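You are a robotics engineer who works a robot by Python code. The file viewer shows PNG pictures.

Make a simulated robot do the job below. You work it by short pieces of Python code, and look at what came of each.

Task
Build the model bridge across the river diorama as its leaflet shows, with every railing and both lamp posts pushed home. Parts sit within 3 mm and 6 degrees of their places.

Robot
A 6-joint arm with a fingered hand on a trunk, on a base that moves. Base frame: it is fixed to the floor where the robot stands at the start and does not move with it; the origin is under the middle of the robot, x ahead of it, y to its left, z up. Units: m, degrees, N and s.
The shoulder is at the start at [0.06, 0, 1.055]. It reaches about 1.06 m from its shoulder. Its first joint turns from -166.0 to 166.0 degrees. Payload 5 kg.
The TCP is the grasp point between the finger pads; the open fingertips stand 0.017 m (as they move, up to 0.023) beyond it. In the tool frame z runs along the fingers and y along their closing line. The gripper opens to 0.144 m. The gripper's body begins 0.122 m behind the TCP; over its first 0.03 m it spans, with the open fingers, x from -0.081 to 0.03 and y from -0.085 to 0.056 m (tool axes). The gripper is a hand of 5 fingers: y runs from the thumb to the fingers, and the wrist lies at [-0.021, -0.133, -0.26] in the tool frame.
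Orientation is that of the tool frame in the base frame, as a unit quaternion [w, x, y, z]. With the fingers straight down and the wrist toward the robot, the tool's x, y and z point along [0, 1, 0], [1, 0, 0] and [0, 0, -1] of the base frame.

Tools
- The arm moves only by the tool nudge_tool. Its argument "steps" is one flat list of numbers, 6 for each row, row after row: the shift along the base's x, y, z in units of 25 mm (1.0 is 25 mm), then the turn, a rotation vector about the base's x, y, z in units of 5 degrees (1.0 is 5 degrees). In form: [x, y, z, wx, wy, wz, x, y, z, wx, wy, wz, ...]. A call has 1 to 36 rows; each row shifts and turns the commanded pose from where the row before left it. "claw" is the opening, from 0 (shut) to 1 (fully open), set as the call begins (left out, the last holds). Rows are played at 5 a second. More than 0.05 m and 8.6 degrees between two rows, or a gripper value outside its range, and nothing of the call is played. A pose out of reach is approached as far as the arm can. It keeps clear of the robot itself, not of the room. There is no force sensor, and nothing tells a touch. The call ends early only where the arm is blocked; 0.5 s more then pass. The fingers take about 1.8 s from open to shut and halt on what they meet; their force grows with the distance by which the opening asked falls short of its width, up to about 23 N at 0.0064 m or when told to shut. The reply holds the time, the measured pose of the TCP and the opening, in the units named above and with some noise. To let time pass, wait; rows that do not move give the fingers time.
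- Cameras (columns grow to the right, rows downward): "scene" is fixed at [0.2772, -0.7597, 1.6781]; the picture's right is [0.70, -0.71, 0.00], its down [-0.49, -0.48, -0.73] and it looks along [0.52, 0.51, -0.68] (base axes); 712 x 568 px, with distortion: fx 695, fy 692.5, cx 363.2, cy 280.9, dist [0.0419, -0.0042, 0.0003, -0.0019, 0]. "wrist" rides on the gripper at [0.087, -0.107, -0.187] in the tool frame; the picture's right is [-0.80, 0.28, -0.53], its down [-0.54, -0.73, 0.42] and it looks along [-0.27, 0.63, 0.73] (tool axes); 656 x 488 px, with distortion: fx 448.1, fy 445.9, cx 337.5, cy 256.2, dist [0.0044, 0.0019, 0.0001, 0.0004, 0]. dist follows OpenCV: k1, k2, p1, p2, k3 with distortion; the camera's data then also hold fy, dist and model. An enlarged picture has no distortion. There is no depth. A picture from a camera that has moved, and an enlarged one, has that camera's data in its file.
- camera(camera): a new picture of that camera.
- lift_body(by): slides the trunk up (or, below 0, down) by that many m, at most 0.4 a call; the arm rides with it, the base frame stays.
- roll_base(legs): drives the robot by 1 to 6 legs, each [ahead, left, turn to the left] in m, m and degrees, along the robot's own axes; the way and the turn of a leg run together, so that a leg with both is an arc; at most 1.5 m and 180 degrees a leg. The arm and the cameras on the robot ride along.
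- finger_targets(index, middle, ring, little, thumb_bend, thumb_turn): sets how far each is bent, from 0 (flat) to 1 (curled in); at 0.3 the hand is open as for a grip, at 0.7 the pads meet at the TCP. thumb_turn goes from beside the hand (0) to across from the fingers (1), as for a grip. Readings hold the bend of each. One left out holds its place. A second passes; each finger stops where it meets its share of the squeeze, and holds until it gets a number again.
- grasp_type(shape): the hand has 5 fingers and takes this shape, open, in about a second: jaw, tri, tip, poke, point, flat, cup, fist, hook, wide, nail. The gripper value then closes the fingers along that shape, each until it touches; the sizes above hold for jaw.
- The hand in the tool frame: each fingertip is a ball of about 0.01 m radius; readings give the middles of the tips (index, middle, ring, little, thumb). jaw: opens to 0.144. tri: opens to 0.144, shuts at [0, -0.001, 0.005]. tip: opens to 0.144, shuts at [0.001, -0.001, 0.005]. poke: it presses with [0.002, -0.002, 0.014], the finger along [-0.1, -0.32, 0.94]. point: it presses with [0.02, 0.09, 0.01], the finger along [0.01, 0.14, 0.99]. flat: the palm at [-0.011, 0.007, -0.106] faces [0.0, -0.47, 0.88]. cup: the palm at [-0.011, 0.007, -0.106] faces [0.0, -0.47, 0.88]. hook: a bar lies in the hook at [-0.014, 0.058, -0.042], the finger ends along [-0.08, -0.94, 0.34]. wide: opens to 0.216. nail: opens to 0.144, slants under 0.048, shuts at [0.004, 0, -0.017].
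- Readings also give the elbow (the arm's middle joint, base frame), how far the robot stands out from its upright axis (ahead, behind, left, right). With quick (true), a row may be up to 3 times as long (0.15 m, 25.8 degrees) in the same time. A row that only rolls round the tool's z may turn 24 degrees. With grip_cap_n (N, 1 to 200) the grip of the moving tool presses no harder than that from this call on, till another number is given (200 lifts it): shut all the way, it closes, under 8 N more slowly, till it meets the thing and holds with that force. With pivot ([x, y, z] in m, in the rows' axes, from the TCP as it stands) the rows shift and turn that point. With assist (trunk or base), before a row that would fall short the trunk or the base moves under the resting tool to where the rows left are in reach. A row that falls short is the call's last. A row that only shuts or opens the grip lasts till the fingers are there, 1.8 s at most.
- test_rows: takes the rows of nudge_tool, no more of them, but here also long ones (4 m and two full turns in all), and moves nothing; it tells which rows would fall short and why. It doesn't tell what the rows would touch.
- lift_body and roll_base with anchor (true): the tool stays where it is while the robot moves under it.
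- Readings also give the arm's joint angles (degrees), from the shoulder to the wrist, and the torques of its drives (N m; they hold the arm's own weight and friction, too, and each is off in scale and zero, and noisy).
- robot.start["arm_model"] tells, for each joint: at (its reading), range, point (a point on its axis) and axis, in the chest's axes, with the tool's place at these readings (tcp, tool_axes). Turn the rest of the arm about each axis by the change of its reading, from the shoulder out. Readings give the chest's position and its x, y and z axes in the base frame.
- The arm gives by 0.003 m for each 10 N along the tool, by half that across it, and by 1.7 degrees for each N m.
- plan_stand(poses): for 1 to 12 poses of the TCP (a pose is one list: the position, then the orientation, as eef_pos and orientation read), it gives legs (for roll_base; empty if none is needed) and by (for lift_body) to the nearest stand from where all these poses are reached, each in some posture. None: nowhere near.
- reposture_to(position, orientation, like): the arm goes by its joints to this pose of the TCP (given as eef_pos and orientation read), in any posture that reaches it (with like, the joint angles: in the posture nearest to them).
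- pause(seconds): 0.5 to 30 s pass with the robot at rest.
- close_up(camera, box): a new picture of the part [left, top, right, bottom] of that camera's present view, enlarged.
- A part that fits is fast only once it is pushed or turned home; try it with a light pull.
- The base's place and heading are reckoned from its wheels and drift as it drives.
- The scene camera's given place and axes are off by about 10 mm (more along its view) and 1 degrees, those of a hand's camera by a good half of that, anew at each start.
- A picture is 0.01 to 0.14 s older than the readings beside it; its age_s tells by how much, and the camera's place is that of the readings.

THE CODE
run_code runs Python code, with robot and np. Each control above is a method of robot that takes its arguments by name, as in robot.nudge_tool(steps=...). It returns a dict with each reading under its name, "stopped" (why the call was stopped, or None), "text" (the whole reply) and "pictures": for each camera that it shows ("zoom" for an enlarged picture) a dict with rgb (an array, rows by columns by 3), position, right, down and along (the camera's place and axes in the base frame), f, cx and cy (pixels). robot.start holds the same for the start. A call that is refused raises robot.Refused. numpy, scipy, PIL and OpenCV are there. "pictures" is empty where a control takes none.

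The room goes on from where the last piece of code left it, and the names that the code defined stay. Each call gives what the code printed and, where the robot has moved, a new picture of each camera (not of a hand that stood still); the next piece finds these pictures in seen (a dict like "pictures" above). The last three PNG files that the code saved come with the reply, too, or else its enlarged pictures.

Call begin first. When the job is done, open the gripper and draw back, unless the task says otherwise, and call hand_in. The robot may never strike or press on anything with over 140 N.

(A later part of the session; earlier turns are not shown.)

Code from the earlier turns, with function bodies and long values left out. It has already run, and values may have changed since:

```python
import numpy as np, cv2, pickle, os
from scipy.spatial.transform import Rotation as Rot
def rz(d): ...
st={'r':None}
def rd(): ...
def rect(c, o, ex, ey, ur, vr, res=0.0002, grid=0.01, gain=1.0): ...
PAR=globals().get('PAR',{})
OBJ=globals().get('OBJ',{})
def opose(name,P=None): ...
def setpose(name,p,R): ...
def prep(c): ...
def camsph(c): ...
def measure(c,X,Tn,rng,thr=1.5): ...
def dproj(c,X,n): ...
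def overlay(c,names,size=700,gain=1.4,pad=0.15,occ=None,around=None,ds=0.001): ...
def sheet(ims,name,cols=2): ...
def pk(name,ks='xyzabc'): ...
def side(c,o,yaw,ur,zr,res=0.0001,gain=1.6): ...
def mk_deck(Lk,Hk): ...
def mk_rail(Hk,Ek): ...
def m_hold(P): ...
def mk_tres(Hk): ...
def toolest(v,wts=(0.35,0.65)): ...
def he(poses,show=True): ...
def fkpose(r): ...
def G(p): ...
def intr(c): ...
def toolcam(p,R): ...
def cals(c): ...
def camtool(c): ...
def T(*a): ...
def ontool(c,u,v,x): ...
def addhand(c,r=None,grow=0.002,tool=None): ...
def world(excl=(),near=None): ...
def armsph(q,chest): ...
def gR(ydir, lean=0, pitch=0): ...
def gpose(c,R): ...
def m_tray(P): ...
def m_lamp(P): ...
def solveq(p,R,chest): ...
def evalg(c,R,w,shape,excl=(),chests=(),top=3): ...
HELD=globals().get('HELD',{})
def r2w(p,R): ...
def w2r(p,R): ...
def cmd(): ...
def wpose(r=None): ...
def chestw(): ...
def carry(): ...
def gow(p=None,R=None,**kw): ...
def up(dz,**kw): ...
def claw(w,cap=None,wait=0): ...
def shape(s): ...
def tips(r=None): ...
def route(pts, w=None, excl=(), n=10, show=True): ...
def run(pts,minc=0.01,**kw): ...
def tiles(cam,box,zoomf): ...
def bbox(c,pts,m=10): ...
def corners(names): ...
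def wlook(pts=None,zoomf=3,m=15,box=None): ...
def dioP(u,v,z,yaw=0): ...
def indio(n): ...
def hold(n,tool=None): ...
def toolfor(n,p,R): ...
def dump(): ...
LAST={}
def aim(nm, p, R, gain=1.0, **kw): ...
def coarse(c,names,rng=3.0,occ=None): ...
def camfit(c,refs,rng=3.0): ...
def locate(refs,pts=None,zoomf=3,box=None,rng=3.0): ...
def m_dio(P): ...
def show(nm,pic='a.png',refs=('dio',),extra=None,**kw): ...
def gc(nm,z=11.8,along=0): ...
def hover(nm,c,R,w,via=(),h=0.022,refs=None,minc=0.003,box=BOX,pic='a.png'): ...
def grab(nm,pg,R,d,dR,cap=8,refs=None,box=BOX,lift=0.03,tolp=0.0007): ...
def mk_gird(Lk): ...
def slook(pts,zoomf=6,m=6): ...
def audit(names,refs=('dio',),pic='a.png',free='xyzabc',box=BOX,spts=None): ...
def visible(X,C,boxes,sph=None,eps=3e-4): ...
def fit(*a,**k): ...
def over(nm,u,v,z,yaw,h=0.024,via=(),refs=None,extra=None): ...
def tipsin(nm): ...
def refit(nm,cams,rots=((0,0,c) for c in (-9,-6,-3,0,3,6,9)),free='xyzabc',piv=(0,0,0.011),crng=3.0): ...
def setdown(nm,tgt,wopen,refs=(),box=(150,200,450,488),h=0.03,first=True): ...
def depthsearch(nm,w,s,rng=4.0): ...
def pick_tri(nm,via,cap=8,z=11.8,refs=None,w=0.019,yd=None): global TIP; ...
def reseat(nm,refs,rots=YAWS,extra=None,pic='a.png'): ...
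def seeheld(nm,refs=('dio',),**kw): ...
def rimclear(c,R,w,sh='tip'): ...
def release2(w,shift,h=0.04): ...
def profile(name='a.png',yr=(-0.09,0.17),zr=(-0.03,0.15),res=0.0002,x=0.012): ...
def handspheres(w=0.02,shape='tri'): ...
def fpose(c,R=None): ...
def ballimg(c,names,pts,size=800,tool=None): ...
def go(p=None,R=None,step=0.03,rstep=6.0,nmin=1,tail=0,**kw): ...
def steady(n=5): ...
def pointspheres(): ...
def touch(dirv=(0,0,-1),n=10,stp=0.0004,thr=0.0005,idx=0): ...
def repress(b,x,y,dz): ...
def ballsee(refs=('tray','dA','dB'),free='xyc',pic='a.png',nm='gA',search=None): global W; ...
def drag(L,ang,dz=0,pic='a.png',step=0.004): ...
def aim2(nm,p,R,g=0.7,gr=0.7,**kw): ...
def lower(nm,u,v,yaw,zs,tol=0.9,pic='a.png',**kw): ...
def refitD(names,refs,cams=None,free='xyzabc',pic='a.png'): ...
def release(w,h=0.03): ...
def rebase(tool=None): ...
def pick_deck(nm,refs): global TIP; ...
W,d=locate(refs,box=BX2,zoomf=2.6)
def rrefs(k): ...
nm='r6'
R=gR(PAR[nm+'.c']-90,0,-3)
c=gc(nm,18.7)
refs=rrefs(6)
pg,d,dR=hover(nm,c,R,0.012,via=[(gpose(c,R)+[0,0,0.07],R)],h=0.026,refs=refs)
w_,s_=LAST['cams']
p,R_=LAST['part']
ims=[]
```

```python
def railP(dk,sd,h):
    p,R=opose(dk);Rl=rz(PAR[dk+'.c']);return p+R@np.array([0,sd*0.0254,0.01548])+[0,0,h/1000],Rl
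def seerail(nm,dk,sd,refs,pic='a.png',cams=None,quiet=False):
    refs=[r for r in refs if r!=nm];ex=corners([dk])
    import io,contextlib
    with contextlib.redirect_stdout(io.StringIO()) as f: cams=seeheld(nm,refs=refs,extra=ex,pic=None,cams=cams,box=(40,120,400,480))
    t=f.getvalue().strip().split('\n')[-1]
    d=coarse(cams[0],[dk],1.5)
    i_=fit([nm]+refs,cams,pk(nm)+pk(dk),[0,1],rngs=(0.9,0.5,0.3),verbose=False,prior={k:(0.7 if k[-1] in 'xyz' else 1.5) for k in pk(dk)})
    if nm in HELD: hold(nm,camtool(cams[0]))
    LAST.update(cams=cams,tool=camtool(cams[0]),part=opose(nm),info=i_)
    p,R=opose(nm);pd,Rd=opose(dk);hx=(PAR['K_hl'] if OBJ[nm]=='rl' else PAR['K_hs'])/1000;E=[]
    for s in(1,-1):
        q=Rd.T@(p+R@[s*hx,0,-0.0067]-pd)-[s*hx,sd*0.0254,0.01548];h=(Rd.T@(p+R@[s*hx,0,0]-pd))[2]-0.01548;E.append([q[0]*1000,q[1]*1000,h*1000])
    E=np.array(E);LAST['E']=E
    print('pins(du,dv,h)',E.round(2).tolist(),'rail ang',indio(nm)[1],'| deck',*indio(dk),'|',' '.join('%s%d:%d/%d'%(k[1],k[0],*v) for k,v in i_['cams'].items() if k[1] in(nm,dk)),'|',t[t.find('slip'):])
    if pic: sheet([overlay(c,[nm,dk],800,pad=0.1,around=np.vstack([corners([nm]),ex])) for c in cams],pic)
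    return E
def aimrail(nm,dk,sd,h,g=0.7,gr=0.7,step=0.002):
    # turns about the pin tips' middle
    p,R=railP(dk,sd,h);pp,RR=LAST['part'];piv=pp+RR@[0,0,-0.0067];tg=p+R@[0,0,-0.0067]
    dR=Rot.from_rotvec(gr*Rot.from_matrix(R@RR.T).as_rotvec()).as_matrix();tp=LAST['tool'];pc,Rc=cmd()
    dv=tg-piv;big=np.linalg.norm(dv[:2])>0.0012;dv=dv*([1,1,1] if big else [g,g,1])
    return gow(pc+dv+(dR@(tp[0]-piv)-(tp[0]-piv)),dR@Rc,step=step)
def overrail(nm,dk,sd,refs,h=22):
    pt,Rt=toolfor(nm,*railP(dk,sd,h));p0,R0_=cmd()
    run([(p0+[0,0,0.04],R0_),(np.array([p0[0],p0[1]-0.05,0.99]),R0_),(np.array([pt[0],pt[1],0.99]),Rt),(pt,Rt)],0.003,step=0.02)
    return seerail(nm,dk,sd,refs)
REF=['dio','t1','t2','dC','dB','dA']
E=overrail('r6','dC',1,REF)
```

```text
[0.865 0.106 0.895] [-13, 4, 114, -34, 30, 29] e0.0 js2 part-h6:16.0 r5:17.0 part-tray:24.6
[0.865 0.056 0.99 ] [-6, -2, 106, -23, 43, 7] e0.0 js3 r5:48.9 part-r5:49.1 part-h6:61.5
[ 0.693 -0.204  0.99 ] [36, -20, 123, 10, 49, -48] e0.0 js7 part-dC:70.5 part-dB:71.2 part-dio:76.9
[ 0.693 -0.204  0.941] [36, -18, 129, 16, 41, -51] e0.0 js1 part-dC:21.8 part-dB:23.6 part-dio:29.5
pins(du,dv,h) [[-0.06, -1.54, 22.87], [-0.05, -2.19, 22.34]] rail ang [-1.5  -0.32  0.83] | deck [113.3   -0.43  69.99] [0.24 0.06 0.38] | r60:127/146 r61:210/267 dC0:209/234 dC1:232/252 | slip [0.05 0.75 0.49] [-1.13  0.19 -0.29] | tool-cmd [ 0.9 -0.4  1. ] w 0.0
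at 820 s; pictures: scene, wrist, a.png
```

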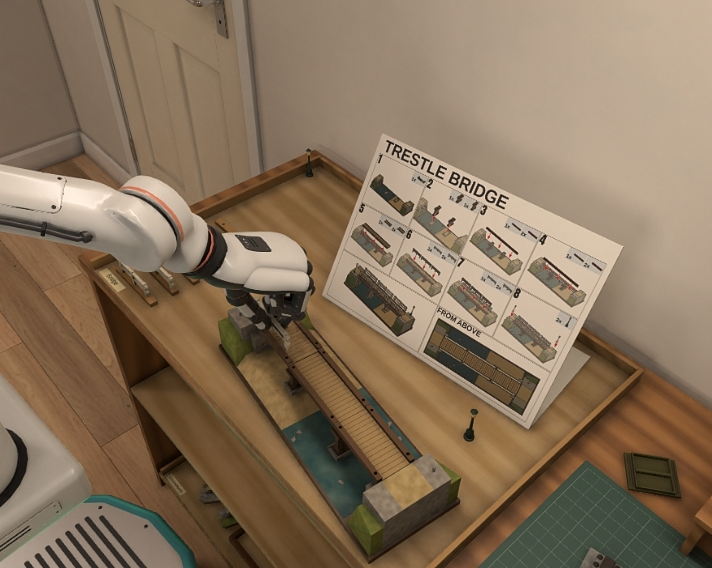

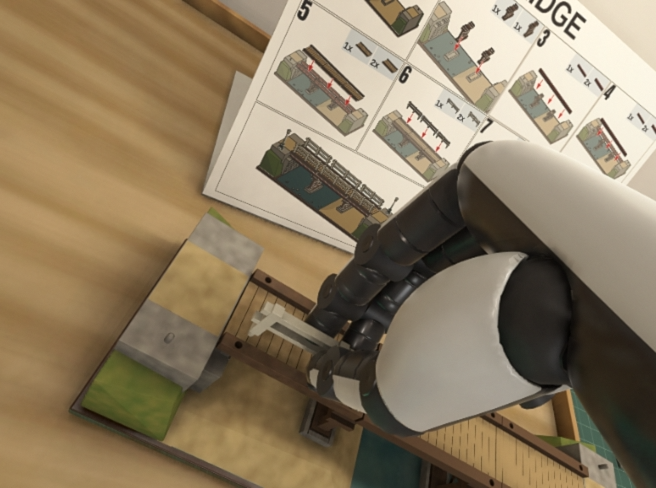

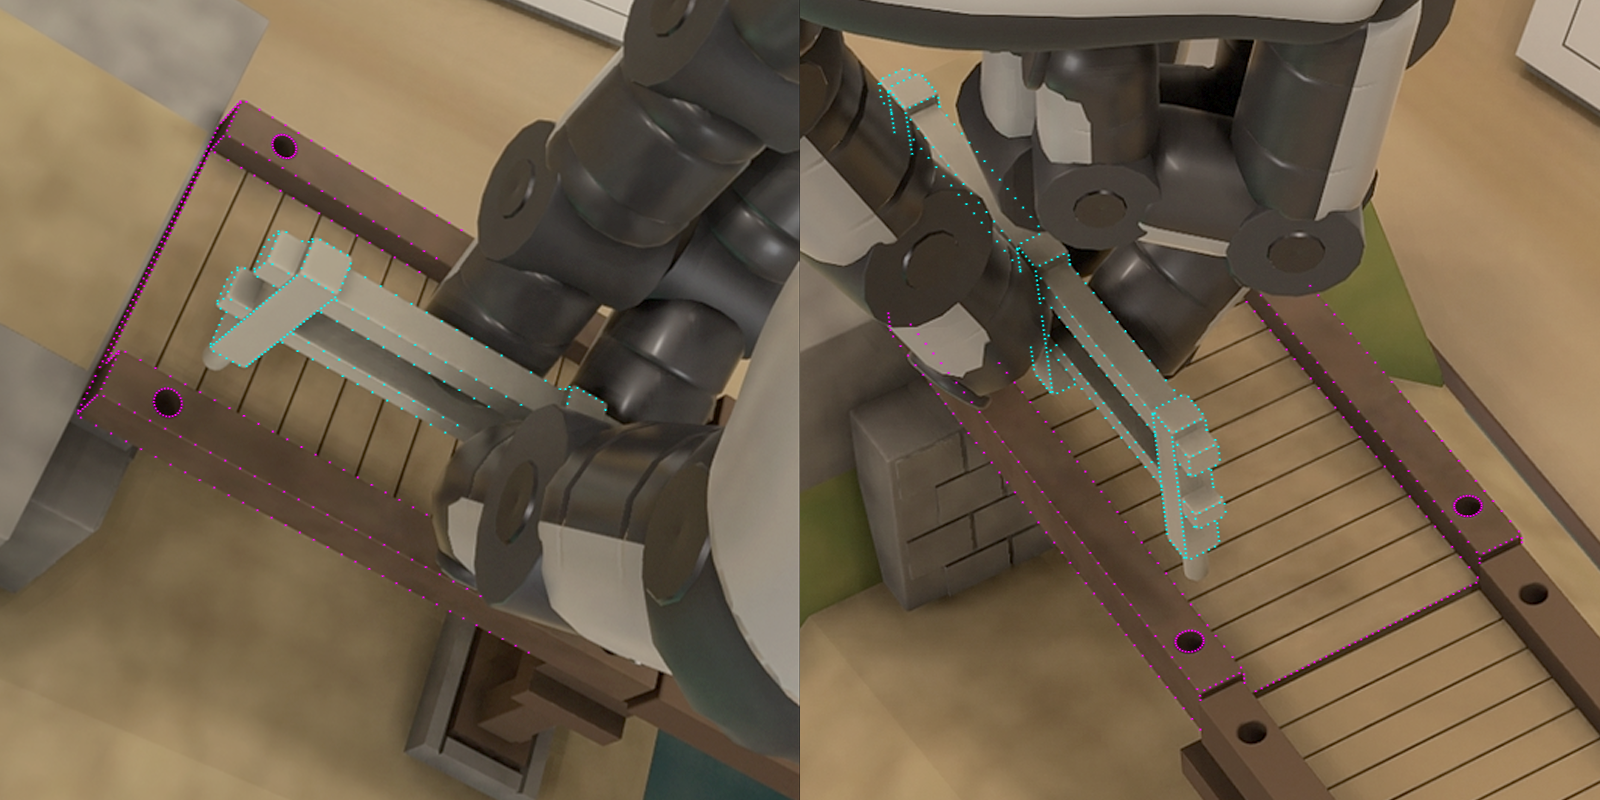

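```python
def align(nm,dk,sd,refs,hs=(14,10.5),tol=0.45,n=5,h=9.8):
    for i,z in enumerate(hs): aimrail(nm,dk,sd,z,gr=1.0 if i==0 else 0.7,step=0.003);E=seerail(nm,dk,sd,refs,pic=None)
    for i in range(n):
        if np.abs(E[:,:2]).max()<tol and abs(indio(nm)[1][0])<1.0 and E[:,2].max()<11.5: return True
        aimrail(nm,dk,sd,h+0.3*(i%2),g=0.6,gr=0.6);E=seerail(nm,dk,sd,refs,pic=None)
    return np.abs(E[:,:2]).max()<tol*1.5
def showrail(nm,dk,pic='a.png'): sheet([overlay(c,[nm,dk],800,pad=0.1,around=corners([nm,dk])) for c in LAST['cams']],pic)
ok=align('r6','dC',1,REF);print(ok)
if ok:
    for z in(7.5,5.5):
        aimrail('r6','dC',1,z,g=0.5,gr=0.4);E=seerail('r6','dC',1,REF,pic=None)
        if abs(E[:,2]-z).max()>1.0 or abs(indio('dC')[1][0])>1: break
showrail('r6','dC')
```

```text
pins(du,dv,h) [[-0.6, 0.44, 13.77], [-0.6, 0.38, 13.63]] rail ang [-0.08 -0.    0.39] | deck [113.28  -0.45  69.96] [0.25 0.1  0.34] | r60:128/147 r61:208/268 dC0:190/215 dC1:193/212 | slip [ 0.    0.01 -0.01] [ 0.06 -0.   -0.08] | tool-cmd [ 0.6 -0.8  0.3] w 0.0
pins(du,dv,h) [[-0.32, 0.28, 10.0], [-0.32, 0.21, 9.84]] rail ang [-0.04 -0.02  0.39] | deck [113.3   -0.43  69.99] [0.33 0.09 0.35] | r60:125/145 r61:211/271 dC0:184/209 dC1:188/198 | slip [0.02 0.01 0.04] [ 0.03  0.06 -0.02] | tool-cmd [ 0.4 -0.9 -0.2] w 0.0
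True
pins(du,dv,h) [[0.01, -0.98, 7.88], [0.02, 0.45, 7.56]] rail ang [ 0.56 -0.19 -0.64] | deck [113.3   -0.42  70.05] [0.36 0.03 0.35] | r60:135/155 r61:213/279 dC0:180/207 dC1:172/191 | slip [ 0.26  0.15 -0.15] [0.63 0.1  1.06] | tool-cmd [ 0.7 -1.  -0.1] w 0.0
pins(du,dv,h) [[0.36, -0.35, 5.39], [0.36, 0.12, 5.48]] rail ang [ 0.52 -0.12 -0.23] | deck [113.43  -0.36  70.26] [ 0.4  -0.18  0.09] | r60:135/152 r61:205/272 dC0:172/198 dC1:169/184 | slip [-0.06  0.05 -0.06] [-0.1  -0.21  0.07] | tool-cmd [ 0.8 -0.5 -0.1] w 0.0
at 825 s; pictures: scene, wrist, a.png
```

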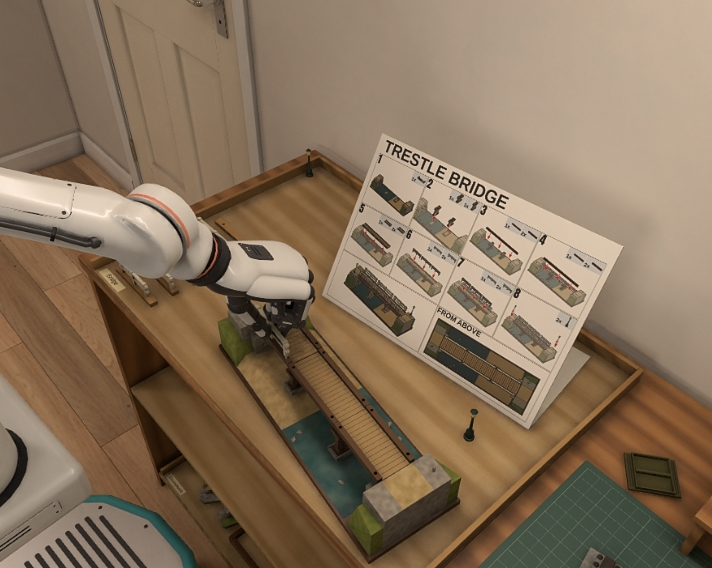

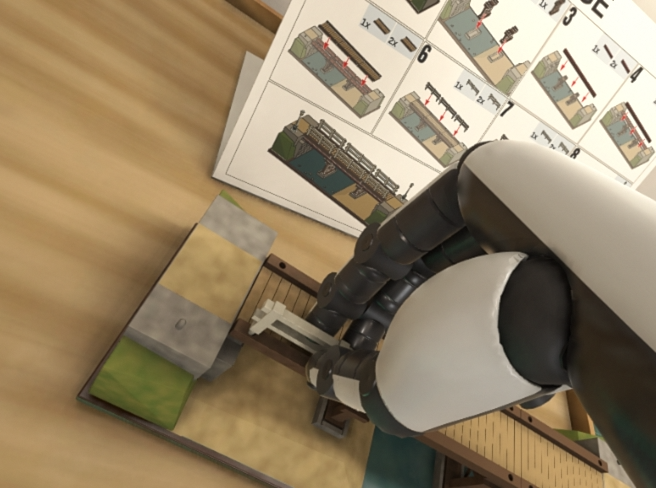

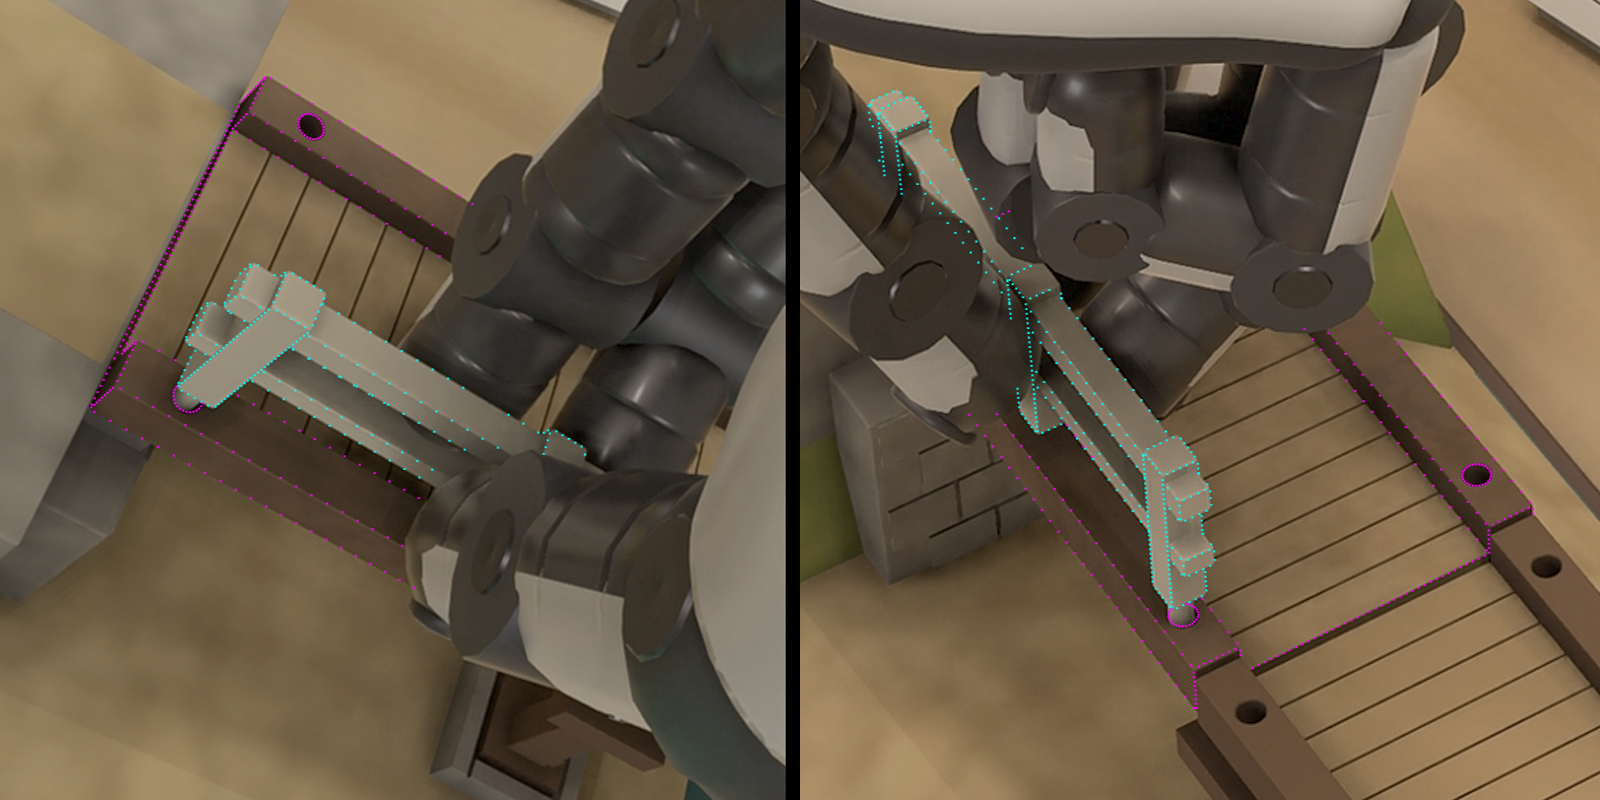

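```python
for z in(4.0,2.8,1.8,0.9,0.0):
    aimrail('r6','dC',1,z,g=0.3,gr=0.3);E=seerail('r6','dC',1,REF,pic=None)
    if abs(E[:,2]-z).max()>0.8 or abs(indio('dC')[1][0])>1: break
showrail('r6','dC')
```

```text
pins(du,dv,h) [[-0.02, 0.4, 4.27], [-0.02, 0.3, 4.2]] rail ang [ 0.48 -0.09 -0.22] | deck [113.42   0.28  70.09] [ 0.36 -0.04 -0.29] | r60:138/157 r61:211/276 dC0:178/199 dC1:159/172 | slip [ 0.06 -0.07 -0.15] [-0.09  0.02  0.03] | tool-cmd [-0.2 -0.4  0.1] w 0.0
pins(du,dv,h) [[0.0, -0.05, 2.97], [0.0, -0.13, 2.94]] rail ang [ 0.52 -0.1  -0.3 ] | deck [113.43   0.26  70.15] [ 0.32 -0.08 -0.36] | r60:133/152 r61:210/278 dC0:184/195 dC1:158/171 | slip [-0.07  0.06  0.16] [ 0.09 -0.07  0.08] | tool-cmd [ 0.2 -0.4  0.3] w 0.0
pins(du,dv,h) [[-0.15, -0.28, 1.21], [-0.15, -0.37, 1.75]] rail ang [ 0.25  0.21 -0.26] | deck [113.42  -0.01  70.23] [ 0.34 -0.17 -0.33] | r60:137/155 r61:223/275 dC0:174/189 dC1:157/167 | slip [ 0.07 -0.1  -0.2 ] [ 0.13  0.01 -0.1 ] | tool-cmd [ 0.5 -0.6 -0.1] w 0.0
pins(du,dv,h) [[-0.07, -0.28, 0.68], [-0.06, -0.43, 1.18]] rail ang [ 0.19  0.26 -0.28] | deck [113.23   0.35  70.19] [ 0.35 -0.09 -0.39] | r60:134/151 r61:222/280 dC0:156/186 dC1:153/164 | slip [-0.01  0.07  0.06] [-0.04 -0.02 -0.  ] | tool-cmd [ 0.3 -0.6  0.2] w 0.0
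pins(du,dv,h) [[-0.11, -0.32, 0.61], [-0.11, -0.47, 1.23]] rail ang [ 0.14  0.34 -0.27] | deck [113.23   0.37  70.2 ] [ 0.36 -0.1  -0.38] | r60:134/151 r61:220/279 dC0:154/186 dC1:156/164 | slip [-0.03  0.02  0.  ] [-0.05 -0.08 -0.  ] | tool-cmd [ 0.5 -0.6  1.1] w 0.0
at 830 s; pictures: scene, wrist, a.png
```

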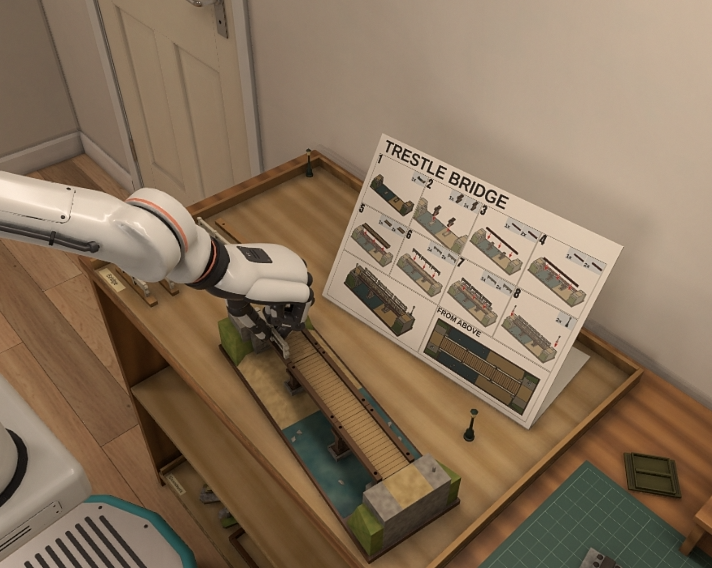

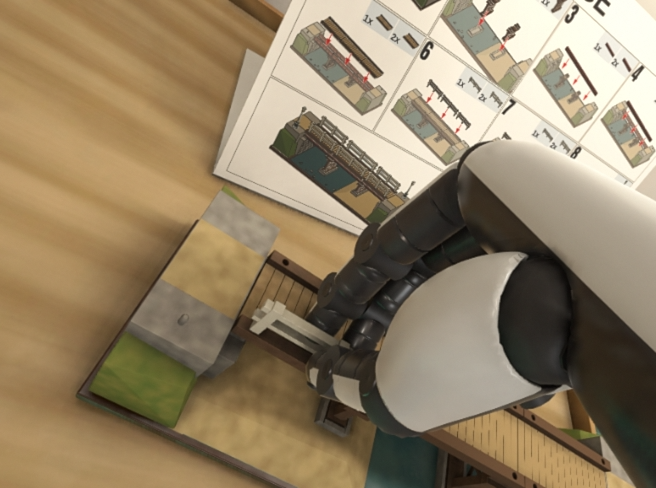

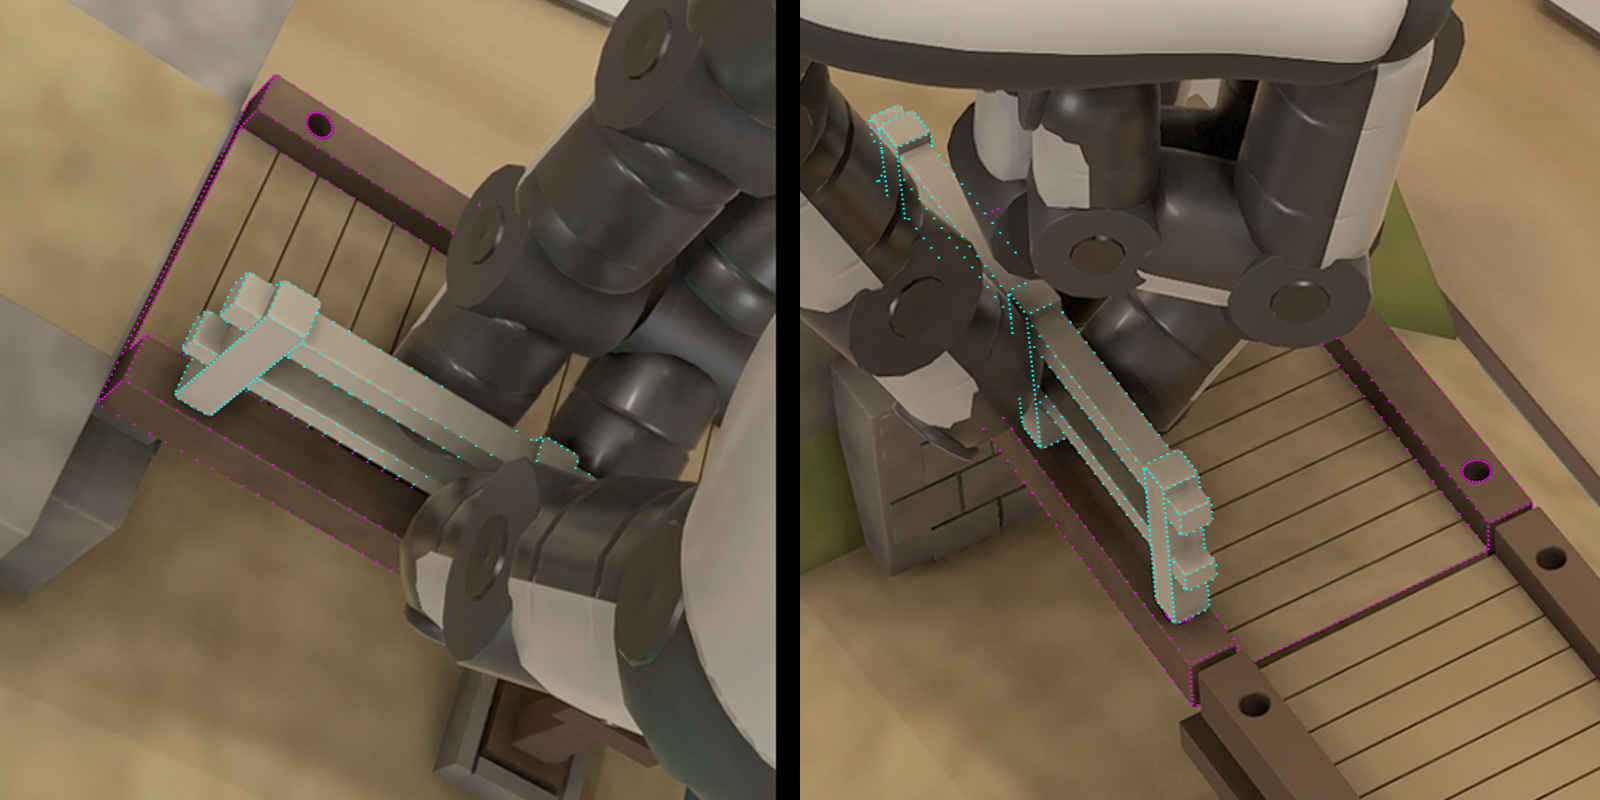

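```python
def tq(n=4):
    return np.mean([rd()['joint torques'] for k in range(n)],0)
t0=tq()
for k in range(4):
    up(-0.0006);E=seerail('r6','dC',1,REF,pic=None);print('   dtq',(tq(2)-t0).round(2),tips())
    if abs(indio('dC')[1][0])>1.2 or E[:,2].max()<0.3: break
showrail('r6','dC')
```

```text
pins(du,dv,h) [[0.08, -0.25, 0.16], [0.08, -0.41, -0.04]] rail ang [ 0.18 -0.2  -0.24] | deck [113.35   0.02  70.17] [ 0.35 -0.06 -0.35] | r60:136/153 r61:215/277 dC0:165/186 dC1:146/158 | slip [ 0.16  0.05 -0.22] [-0.01  0.51 -0.12] | tool-cmd [ 0.6 -0.6  0.4] w 0.0
   dtq [-0.1   0.62  0.25  0.63 -0.19  0.3   0.01] [[12.8, 9.8, 6.2], [-11.9, 10.2, 5.9], [0.9, -12.0, 4.8]]
at 834 s; pictures: scene, wrist, a.png
```

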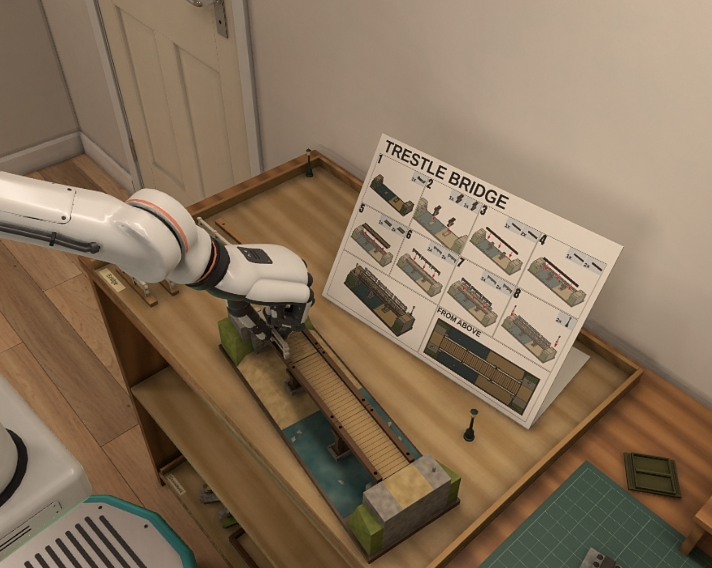

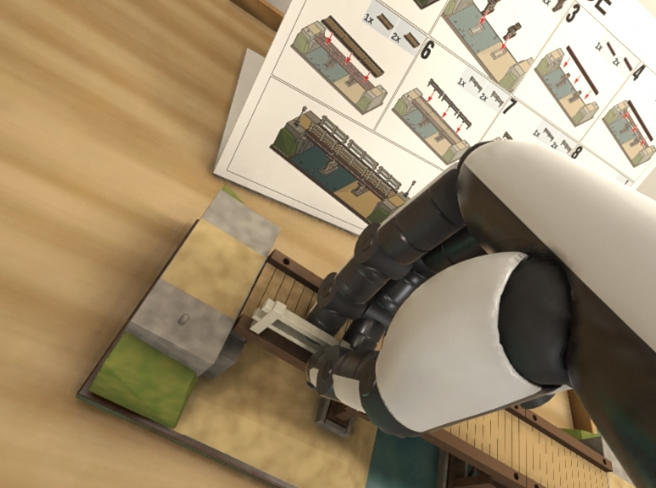

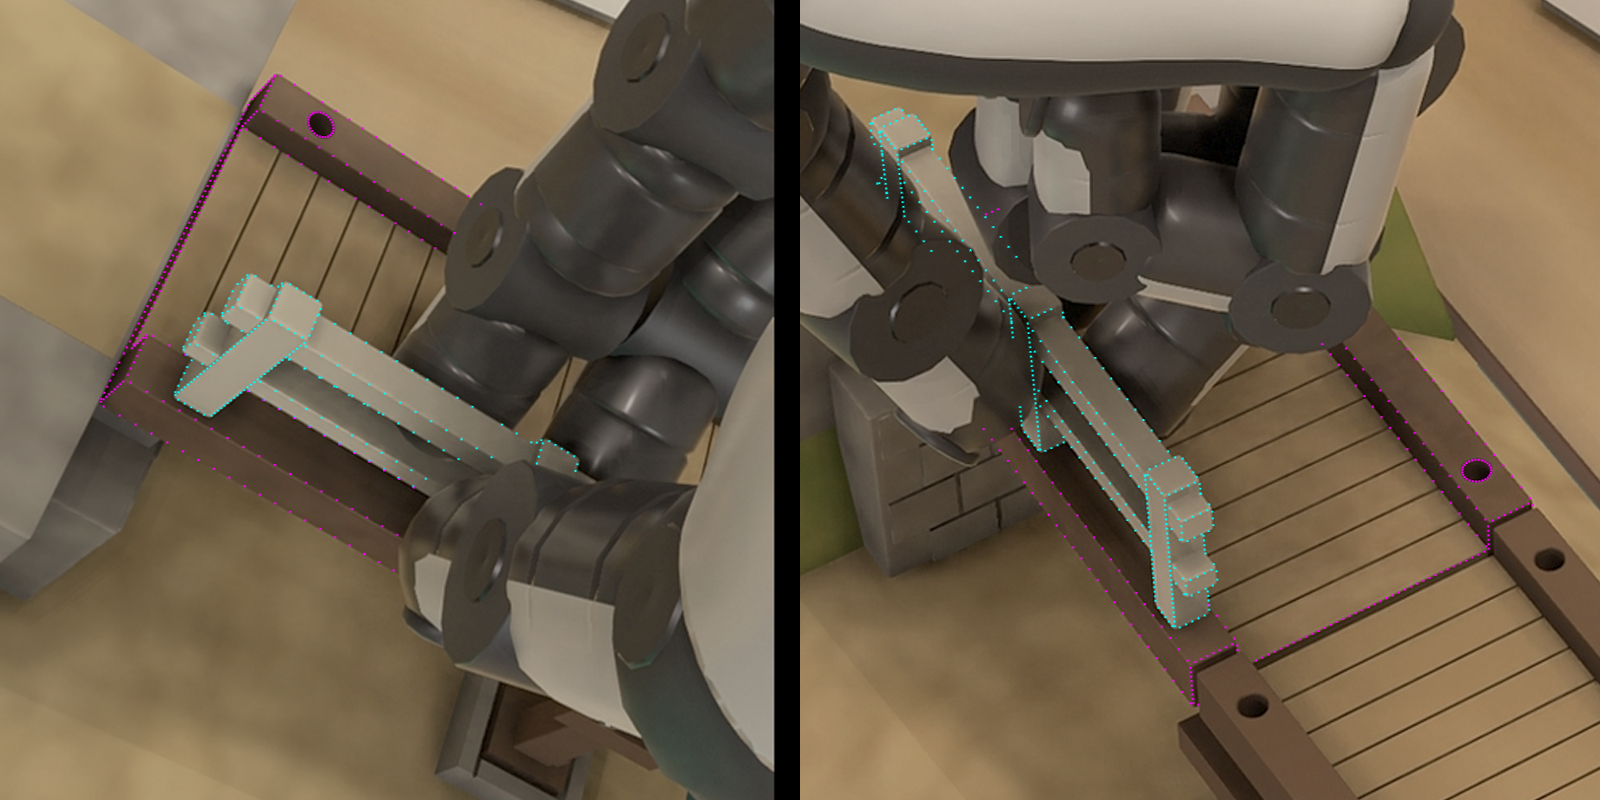

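```python
for k in range(4):
    up(-0.0006);E=seerail('r6','dC',1,REF,pic=None);print('   dtq',(tq(2)-t0).round(2),tips())
    if abs(indio('dC')[1][0])>1.2: break
showrail('r6','dC')
```

```text
pins(du,dv,h) [[0.07, -0.2, 0.22], [0.07, -0.41, -0.01]] rail ang [ 0.18 -0.19 -0.11] | deck [113.4   -0.01  70.12] [ 0.35 -0.03 -0.25] | r60:137/153 r61:215/277 dC0:182/187 dC1:147/158 | slip [-0.05  0.05  0.06] [ 0.   -0.01 -0.15] | tool-cmd [ 0.8 -0.6  1.2] w 0.0
   dtq [ 0.27  0.43 -0.07  0.45 -0.2   0.27 -0.02] [[12.8, 9.1, 6.2], [-11.9, 10.2, 5.9], [-0.5, -11.6, 4.2]]
pins(du,dv,h) [[-0.04, -0.16, 0.25], [-0.04, -0.37, -0.01]] rail ang [-0.11 -0.2  -0.07] | deck [113.17   0.04  70.2 ] [-0.02 -0.02 -0.22] | r60:135/151 r61:218/281 dC0:161/186 dC1:146/158 | slip [ 0.26  0.13 -0.1 ] [-0.3   0.01 -0.06] | tool-cmd [ 0.4 -1.2  1.5] w 0.0
   dtq [ 0.05  0.94  0.45  1.1  -0.42  0.22 -0.04] [[12.8, 9.1, 6.2], [-11.9, 10.2, 5.9], [0.8, -10.9, 4.5]]
pins(du,dv,h) [[-0.02, -0.16, 0.24], [-0.02, -0.39, -0.03]] rail ang [ 0.13 -0.21 -0.06] | deck [113.19   0.01  70.2 ] [ 0.13 -0.02 -0.22] | r60:135/151 r61:223/281 dC0:161/186 dC1:145/158 | slip [ 0.   -0.09 -0.07] [0.24 0.   0.  ] | tool-cmd [ 0.5 -1.2  2.1] w 0.0
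   dtq [ 0.1   1.46  0.39  1.28 -0.37  0.23 -0.06] [[12.8, 9.1, 6.2], [-11.9, 10.2, 5.9], [0.8, -10.9, 4.5]]
pins(du,dv,h) [[0.02, -0.02, 0.37], [0.02, -0.28, 0.04]] rail ang [-0.05 -0.22 -0.07] | deck [113.33   0.09  70.39] [-0.66  0.01 -0.25] | r60:134/152 r61:224/282 dC0:165/186 dC1:146/159 | slip [-0.06  0.08 -0.19] [-0.15  0.02 -0.02] | tool-cmd [ 0.2 -0.8  2.4] w 0.0
   dtq [ 0.12  1.85  0.09  1.56 -0.38  0.69 -0.09] [[12.8, 9.1, 6.2], [-11.9, 10.2, 5.9], [0.8, -10.9, 4.5]]
at 842 s; pictures: scene, wrist, a.png
```

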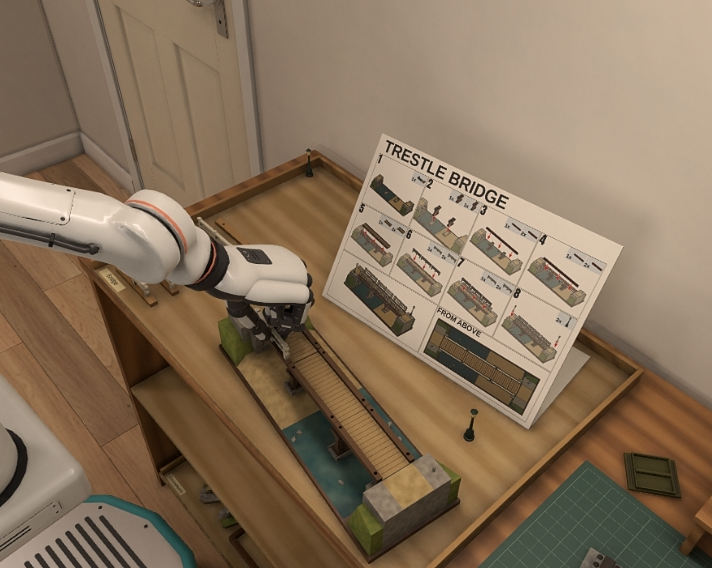

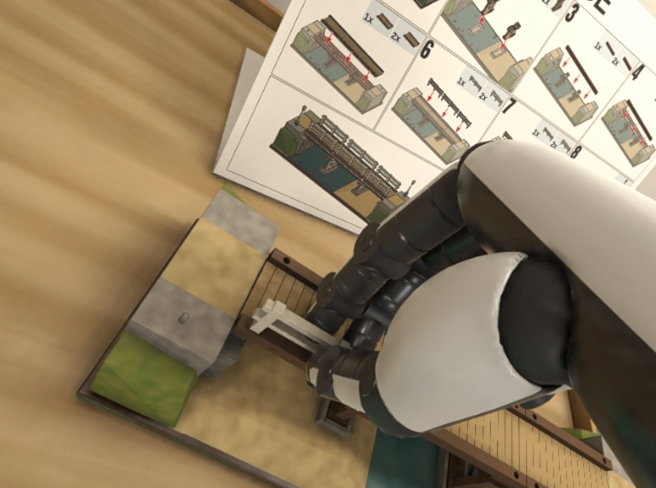

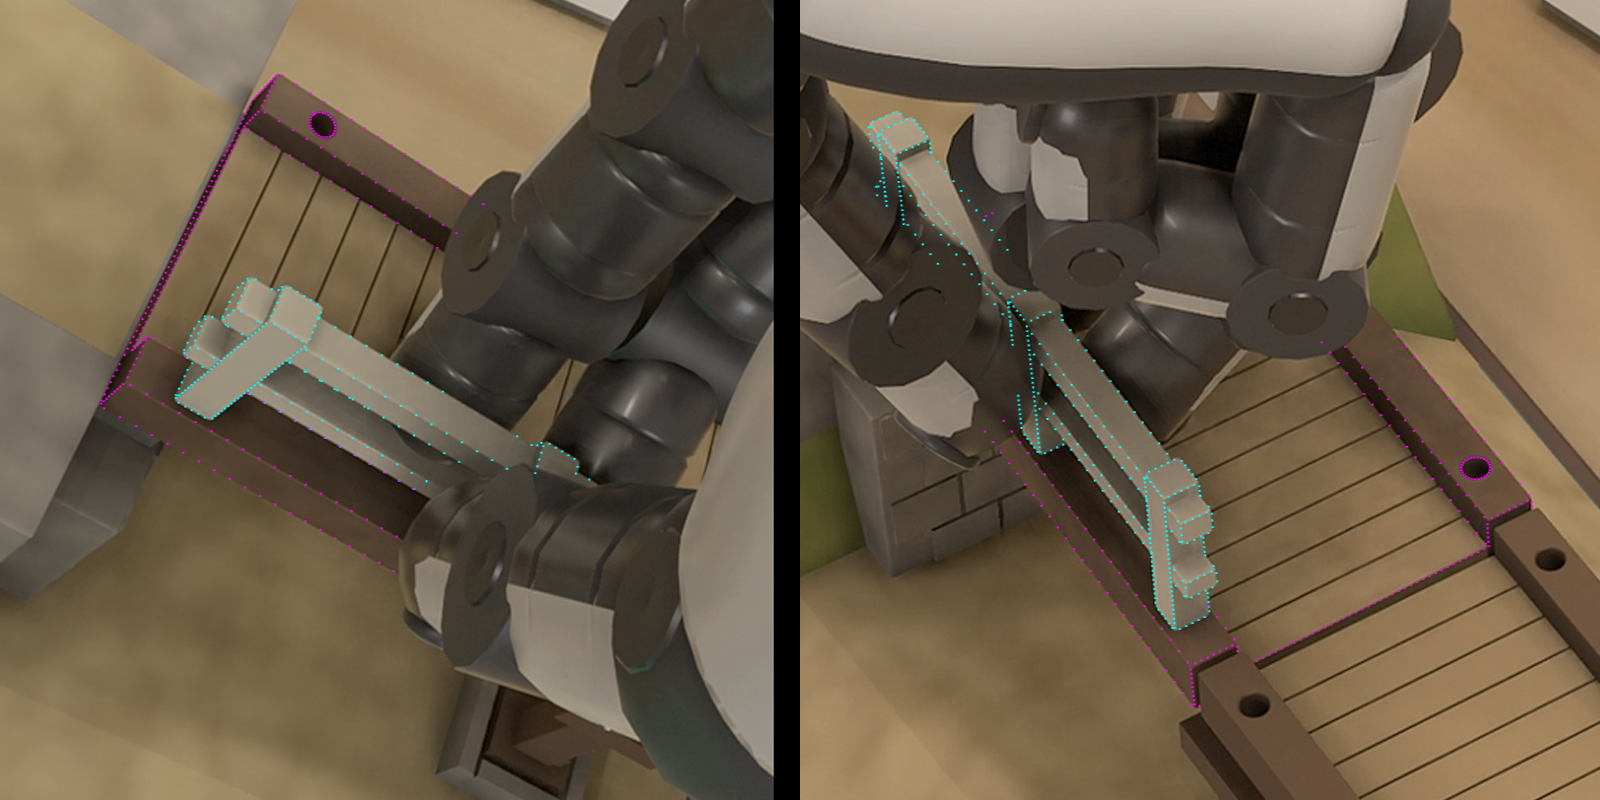

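```python
up(0.0024,step=0.001);E=seerail('r6','dC',1,REF,pic=None);print('   dtq',(tq(2)-t0).round(2),tips())
for k in range(3):
    up(0.0008);E=seerail('r6','dC',1,REF,pic=None);print('   dtq',(tq(2)-t0).round(2),tips(),indio('r6')[0])
    if indio('r6')[0][2]>86.9: break
showrail('r6','dC')
```

```text
pins(du,dv,h) [[-0.02, -0.12, 0.23], [-0.02, -0.33, 0.09]] rail ang [ 0.18 -0.15 -0.08] | deck [113.36   0.12  70.18] [ 0.09 -0.06 -0.23] | r60:136/151 r61:220/281 dC0:165/186 dC1:147/161 | slip [-0.06  0.08  0.48] [ 0.21 -0.11  0.04] | tool-cmd [ 0.2 -0.8  0.8] w 0.0
   dtq [ 0.09  0.56  0.12  0.51 -0.22  0.38 -0.08] [[12.8, 9.1, 6.2], [-11.9, 10.2, 5.9], [0.8, -10.9, 4.5]]
pins(du,dv,h) [[-0.1, -0.06, 0.56], [-0.1, -0.22, 1.27]] rail ang [ 0.78  0.38 -0.11] | deck [113.55   0.59  70.15] [ 0.29 -0.11 -0.23] | r60:137/154 r61:220/283 dC0:176/187 dC1:154/164 | slip [-0.31  0.02  0.72] [ 0.74 -0.53  0.1 ] | tool-cmd [-0.1 -0.4  1.5] w 0.0
   dtq [-0.11 -0.54  0.63 -0.19 -0.03  0.05  0.07] [[12.8, 8.7, 6.3], [-13.4, 11.7, 6.2], [0.6, -10.9, 3.5]] [113.58  25.71  86.67]
pins(du,dv,h) [[0.34, 0.42, 2.37], [0.36, -0.35, 1.07]] rail ang [ 0.94 -0.91  1.2 ] | deck [113.6    0.21  70.25] [ 0.3  -0.01  0.67] | r60:137/158 r61:215/280 dC0:173/183 dC1:151/161 | slip [-0.01  0.09 -0.12] [ 0.2   1.27 -1.28] | tool-cmd [ 0.3 -0.5  0.8] w 0.0005
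   dtq [-0.16 -0.61  0.25 -0.15  0.01  0.12 -0.04] [[12.8, 8.7, 6.3], [-13.4, 11.7, 6.2], [0.6, -10.9, 3.5]] [113.55  25.48  87.59]
at 848 s; pictures: scene, wrist, a.png
```

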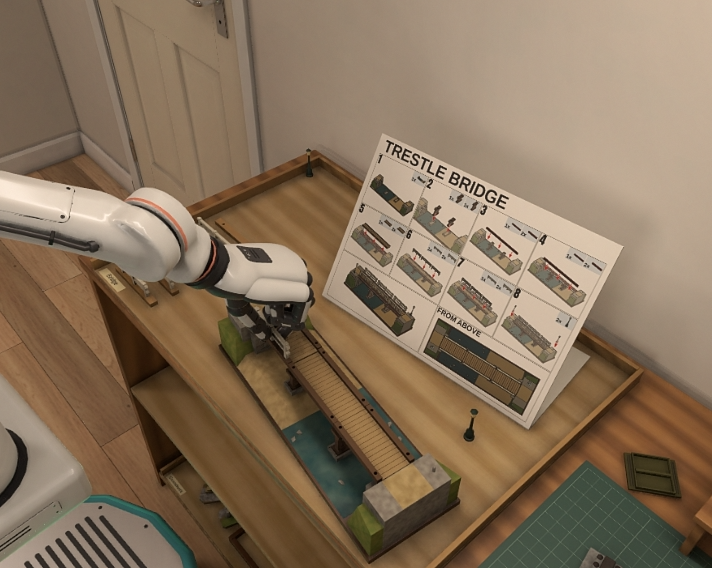

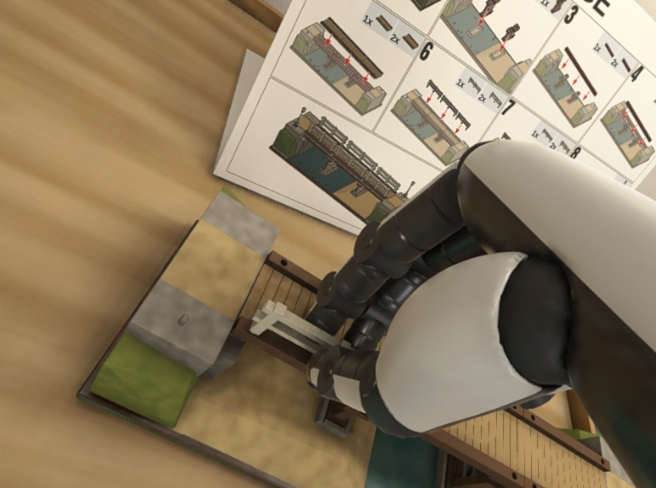

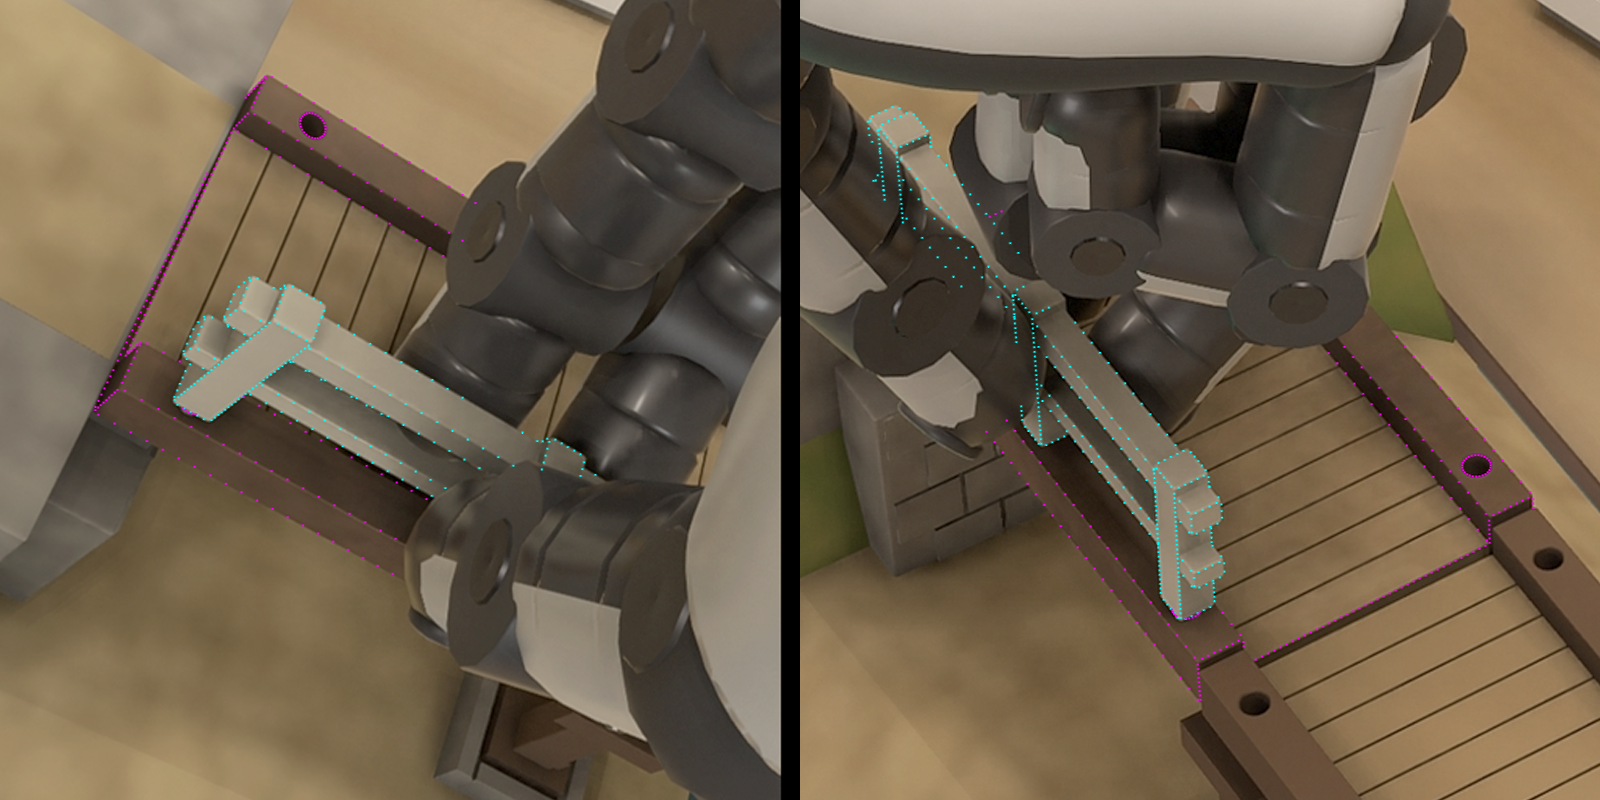

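```python
claw(0,cap=2,wait=3);H0=dict(HELD);HELD.clear();setpose('r6',*LAST['part']);claw(0.012,wait=3)
E=seerail('r6','dC',1,REF,pic=None)
def postpic(nm,dk,pic='b.png'):
    w_,s_=LAST['cams'];p,R_=opose(nm);hx=(PAR['K_hl'] if OBJ[nm]=='rl' else PAR['K_hs'])/1000;ims=[]
    for c_,x in((w_,hx),(s_,-hx)):
        o=p+R_@[x,0,0];ims.append(overlay(c_,[nm,dk],600,gain=1.8,around=np.array([o+0.007,o-0.007]),ds=0.002))
    sheet(ims,pic)
showrail('r6','dC');postpic('r6','dC')
```

```text
pins(du,dv,h) [[-0.03, 0.28, 0.11], [-0.03, -0.17, 0.06]] rail ang [-0.01 -0.12  1.01] | deck [113.57   0.37  70.05] [ 0.33 -0.08  0.7 ] | r60:173/191 r61:269/325 dC0:155/166 dC1:152/161 | slip | tool-cmd [ 0.5 -0.5  0.9] w 0.0106
at 852 s; pictures: scene, wrist, a.png, b.png
```

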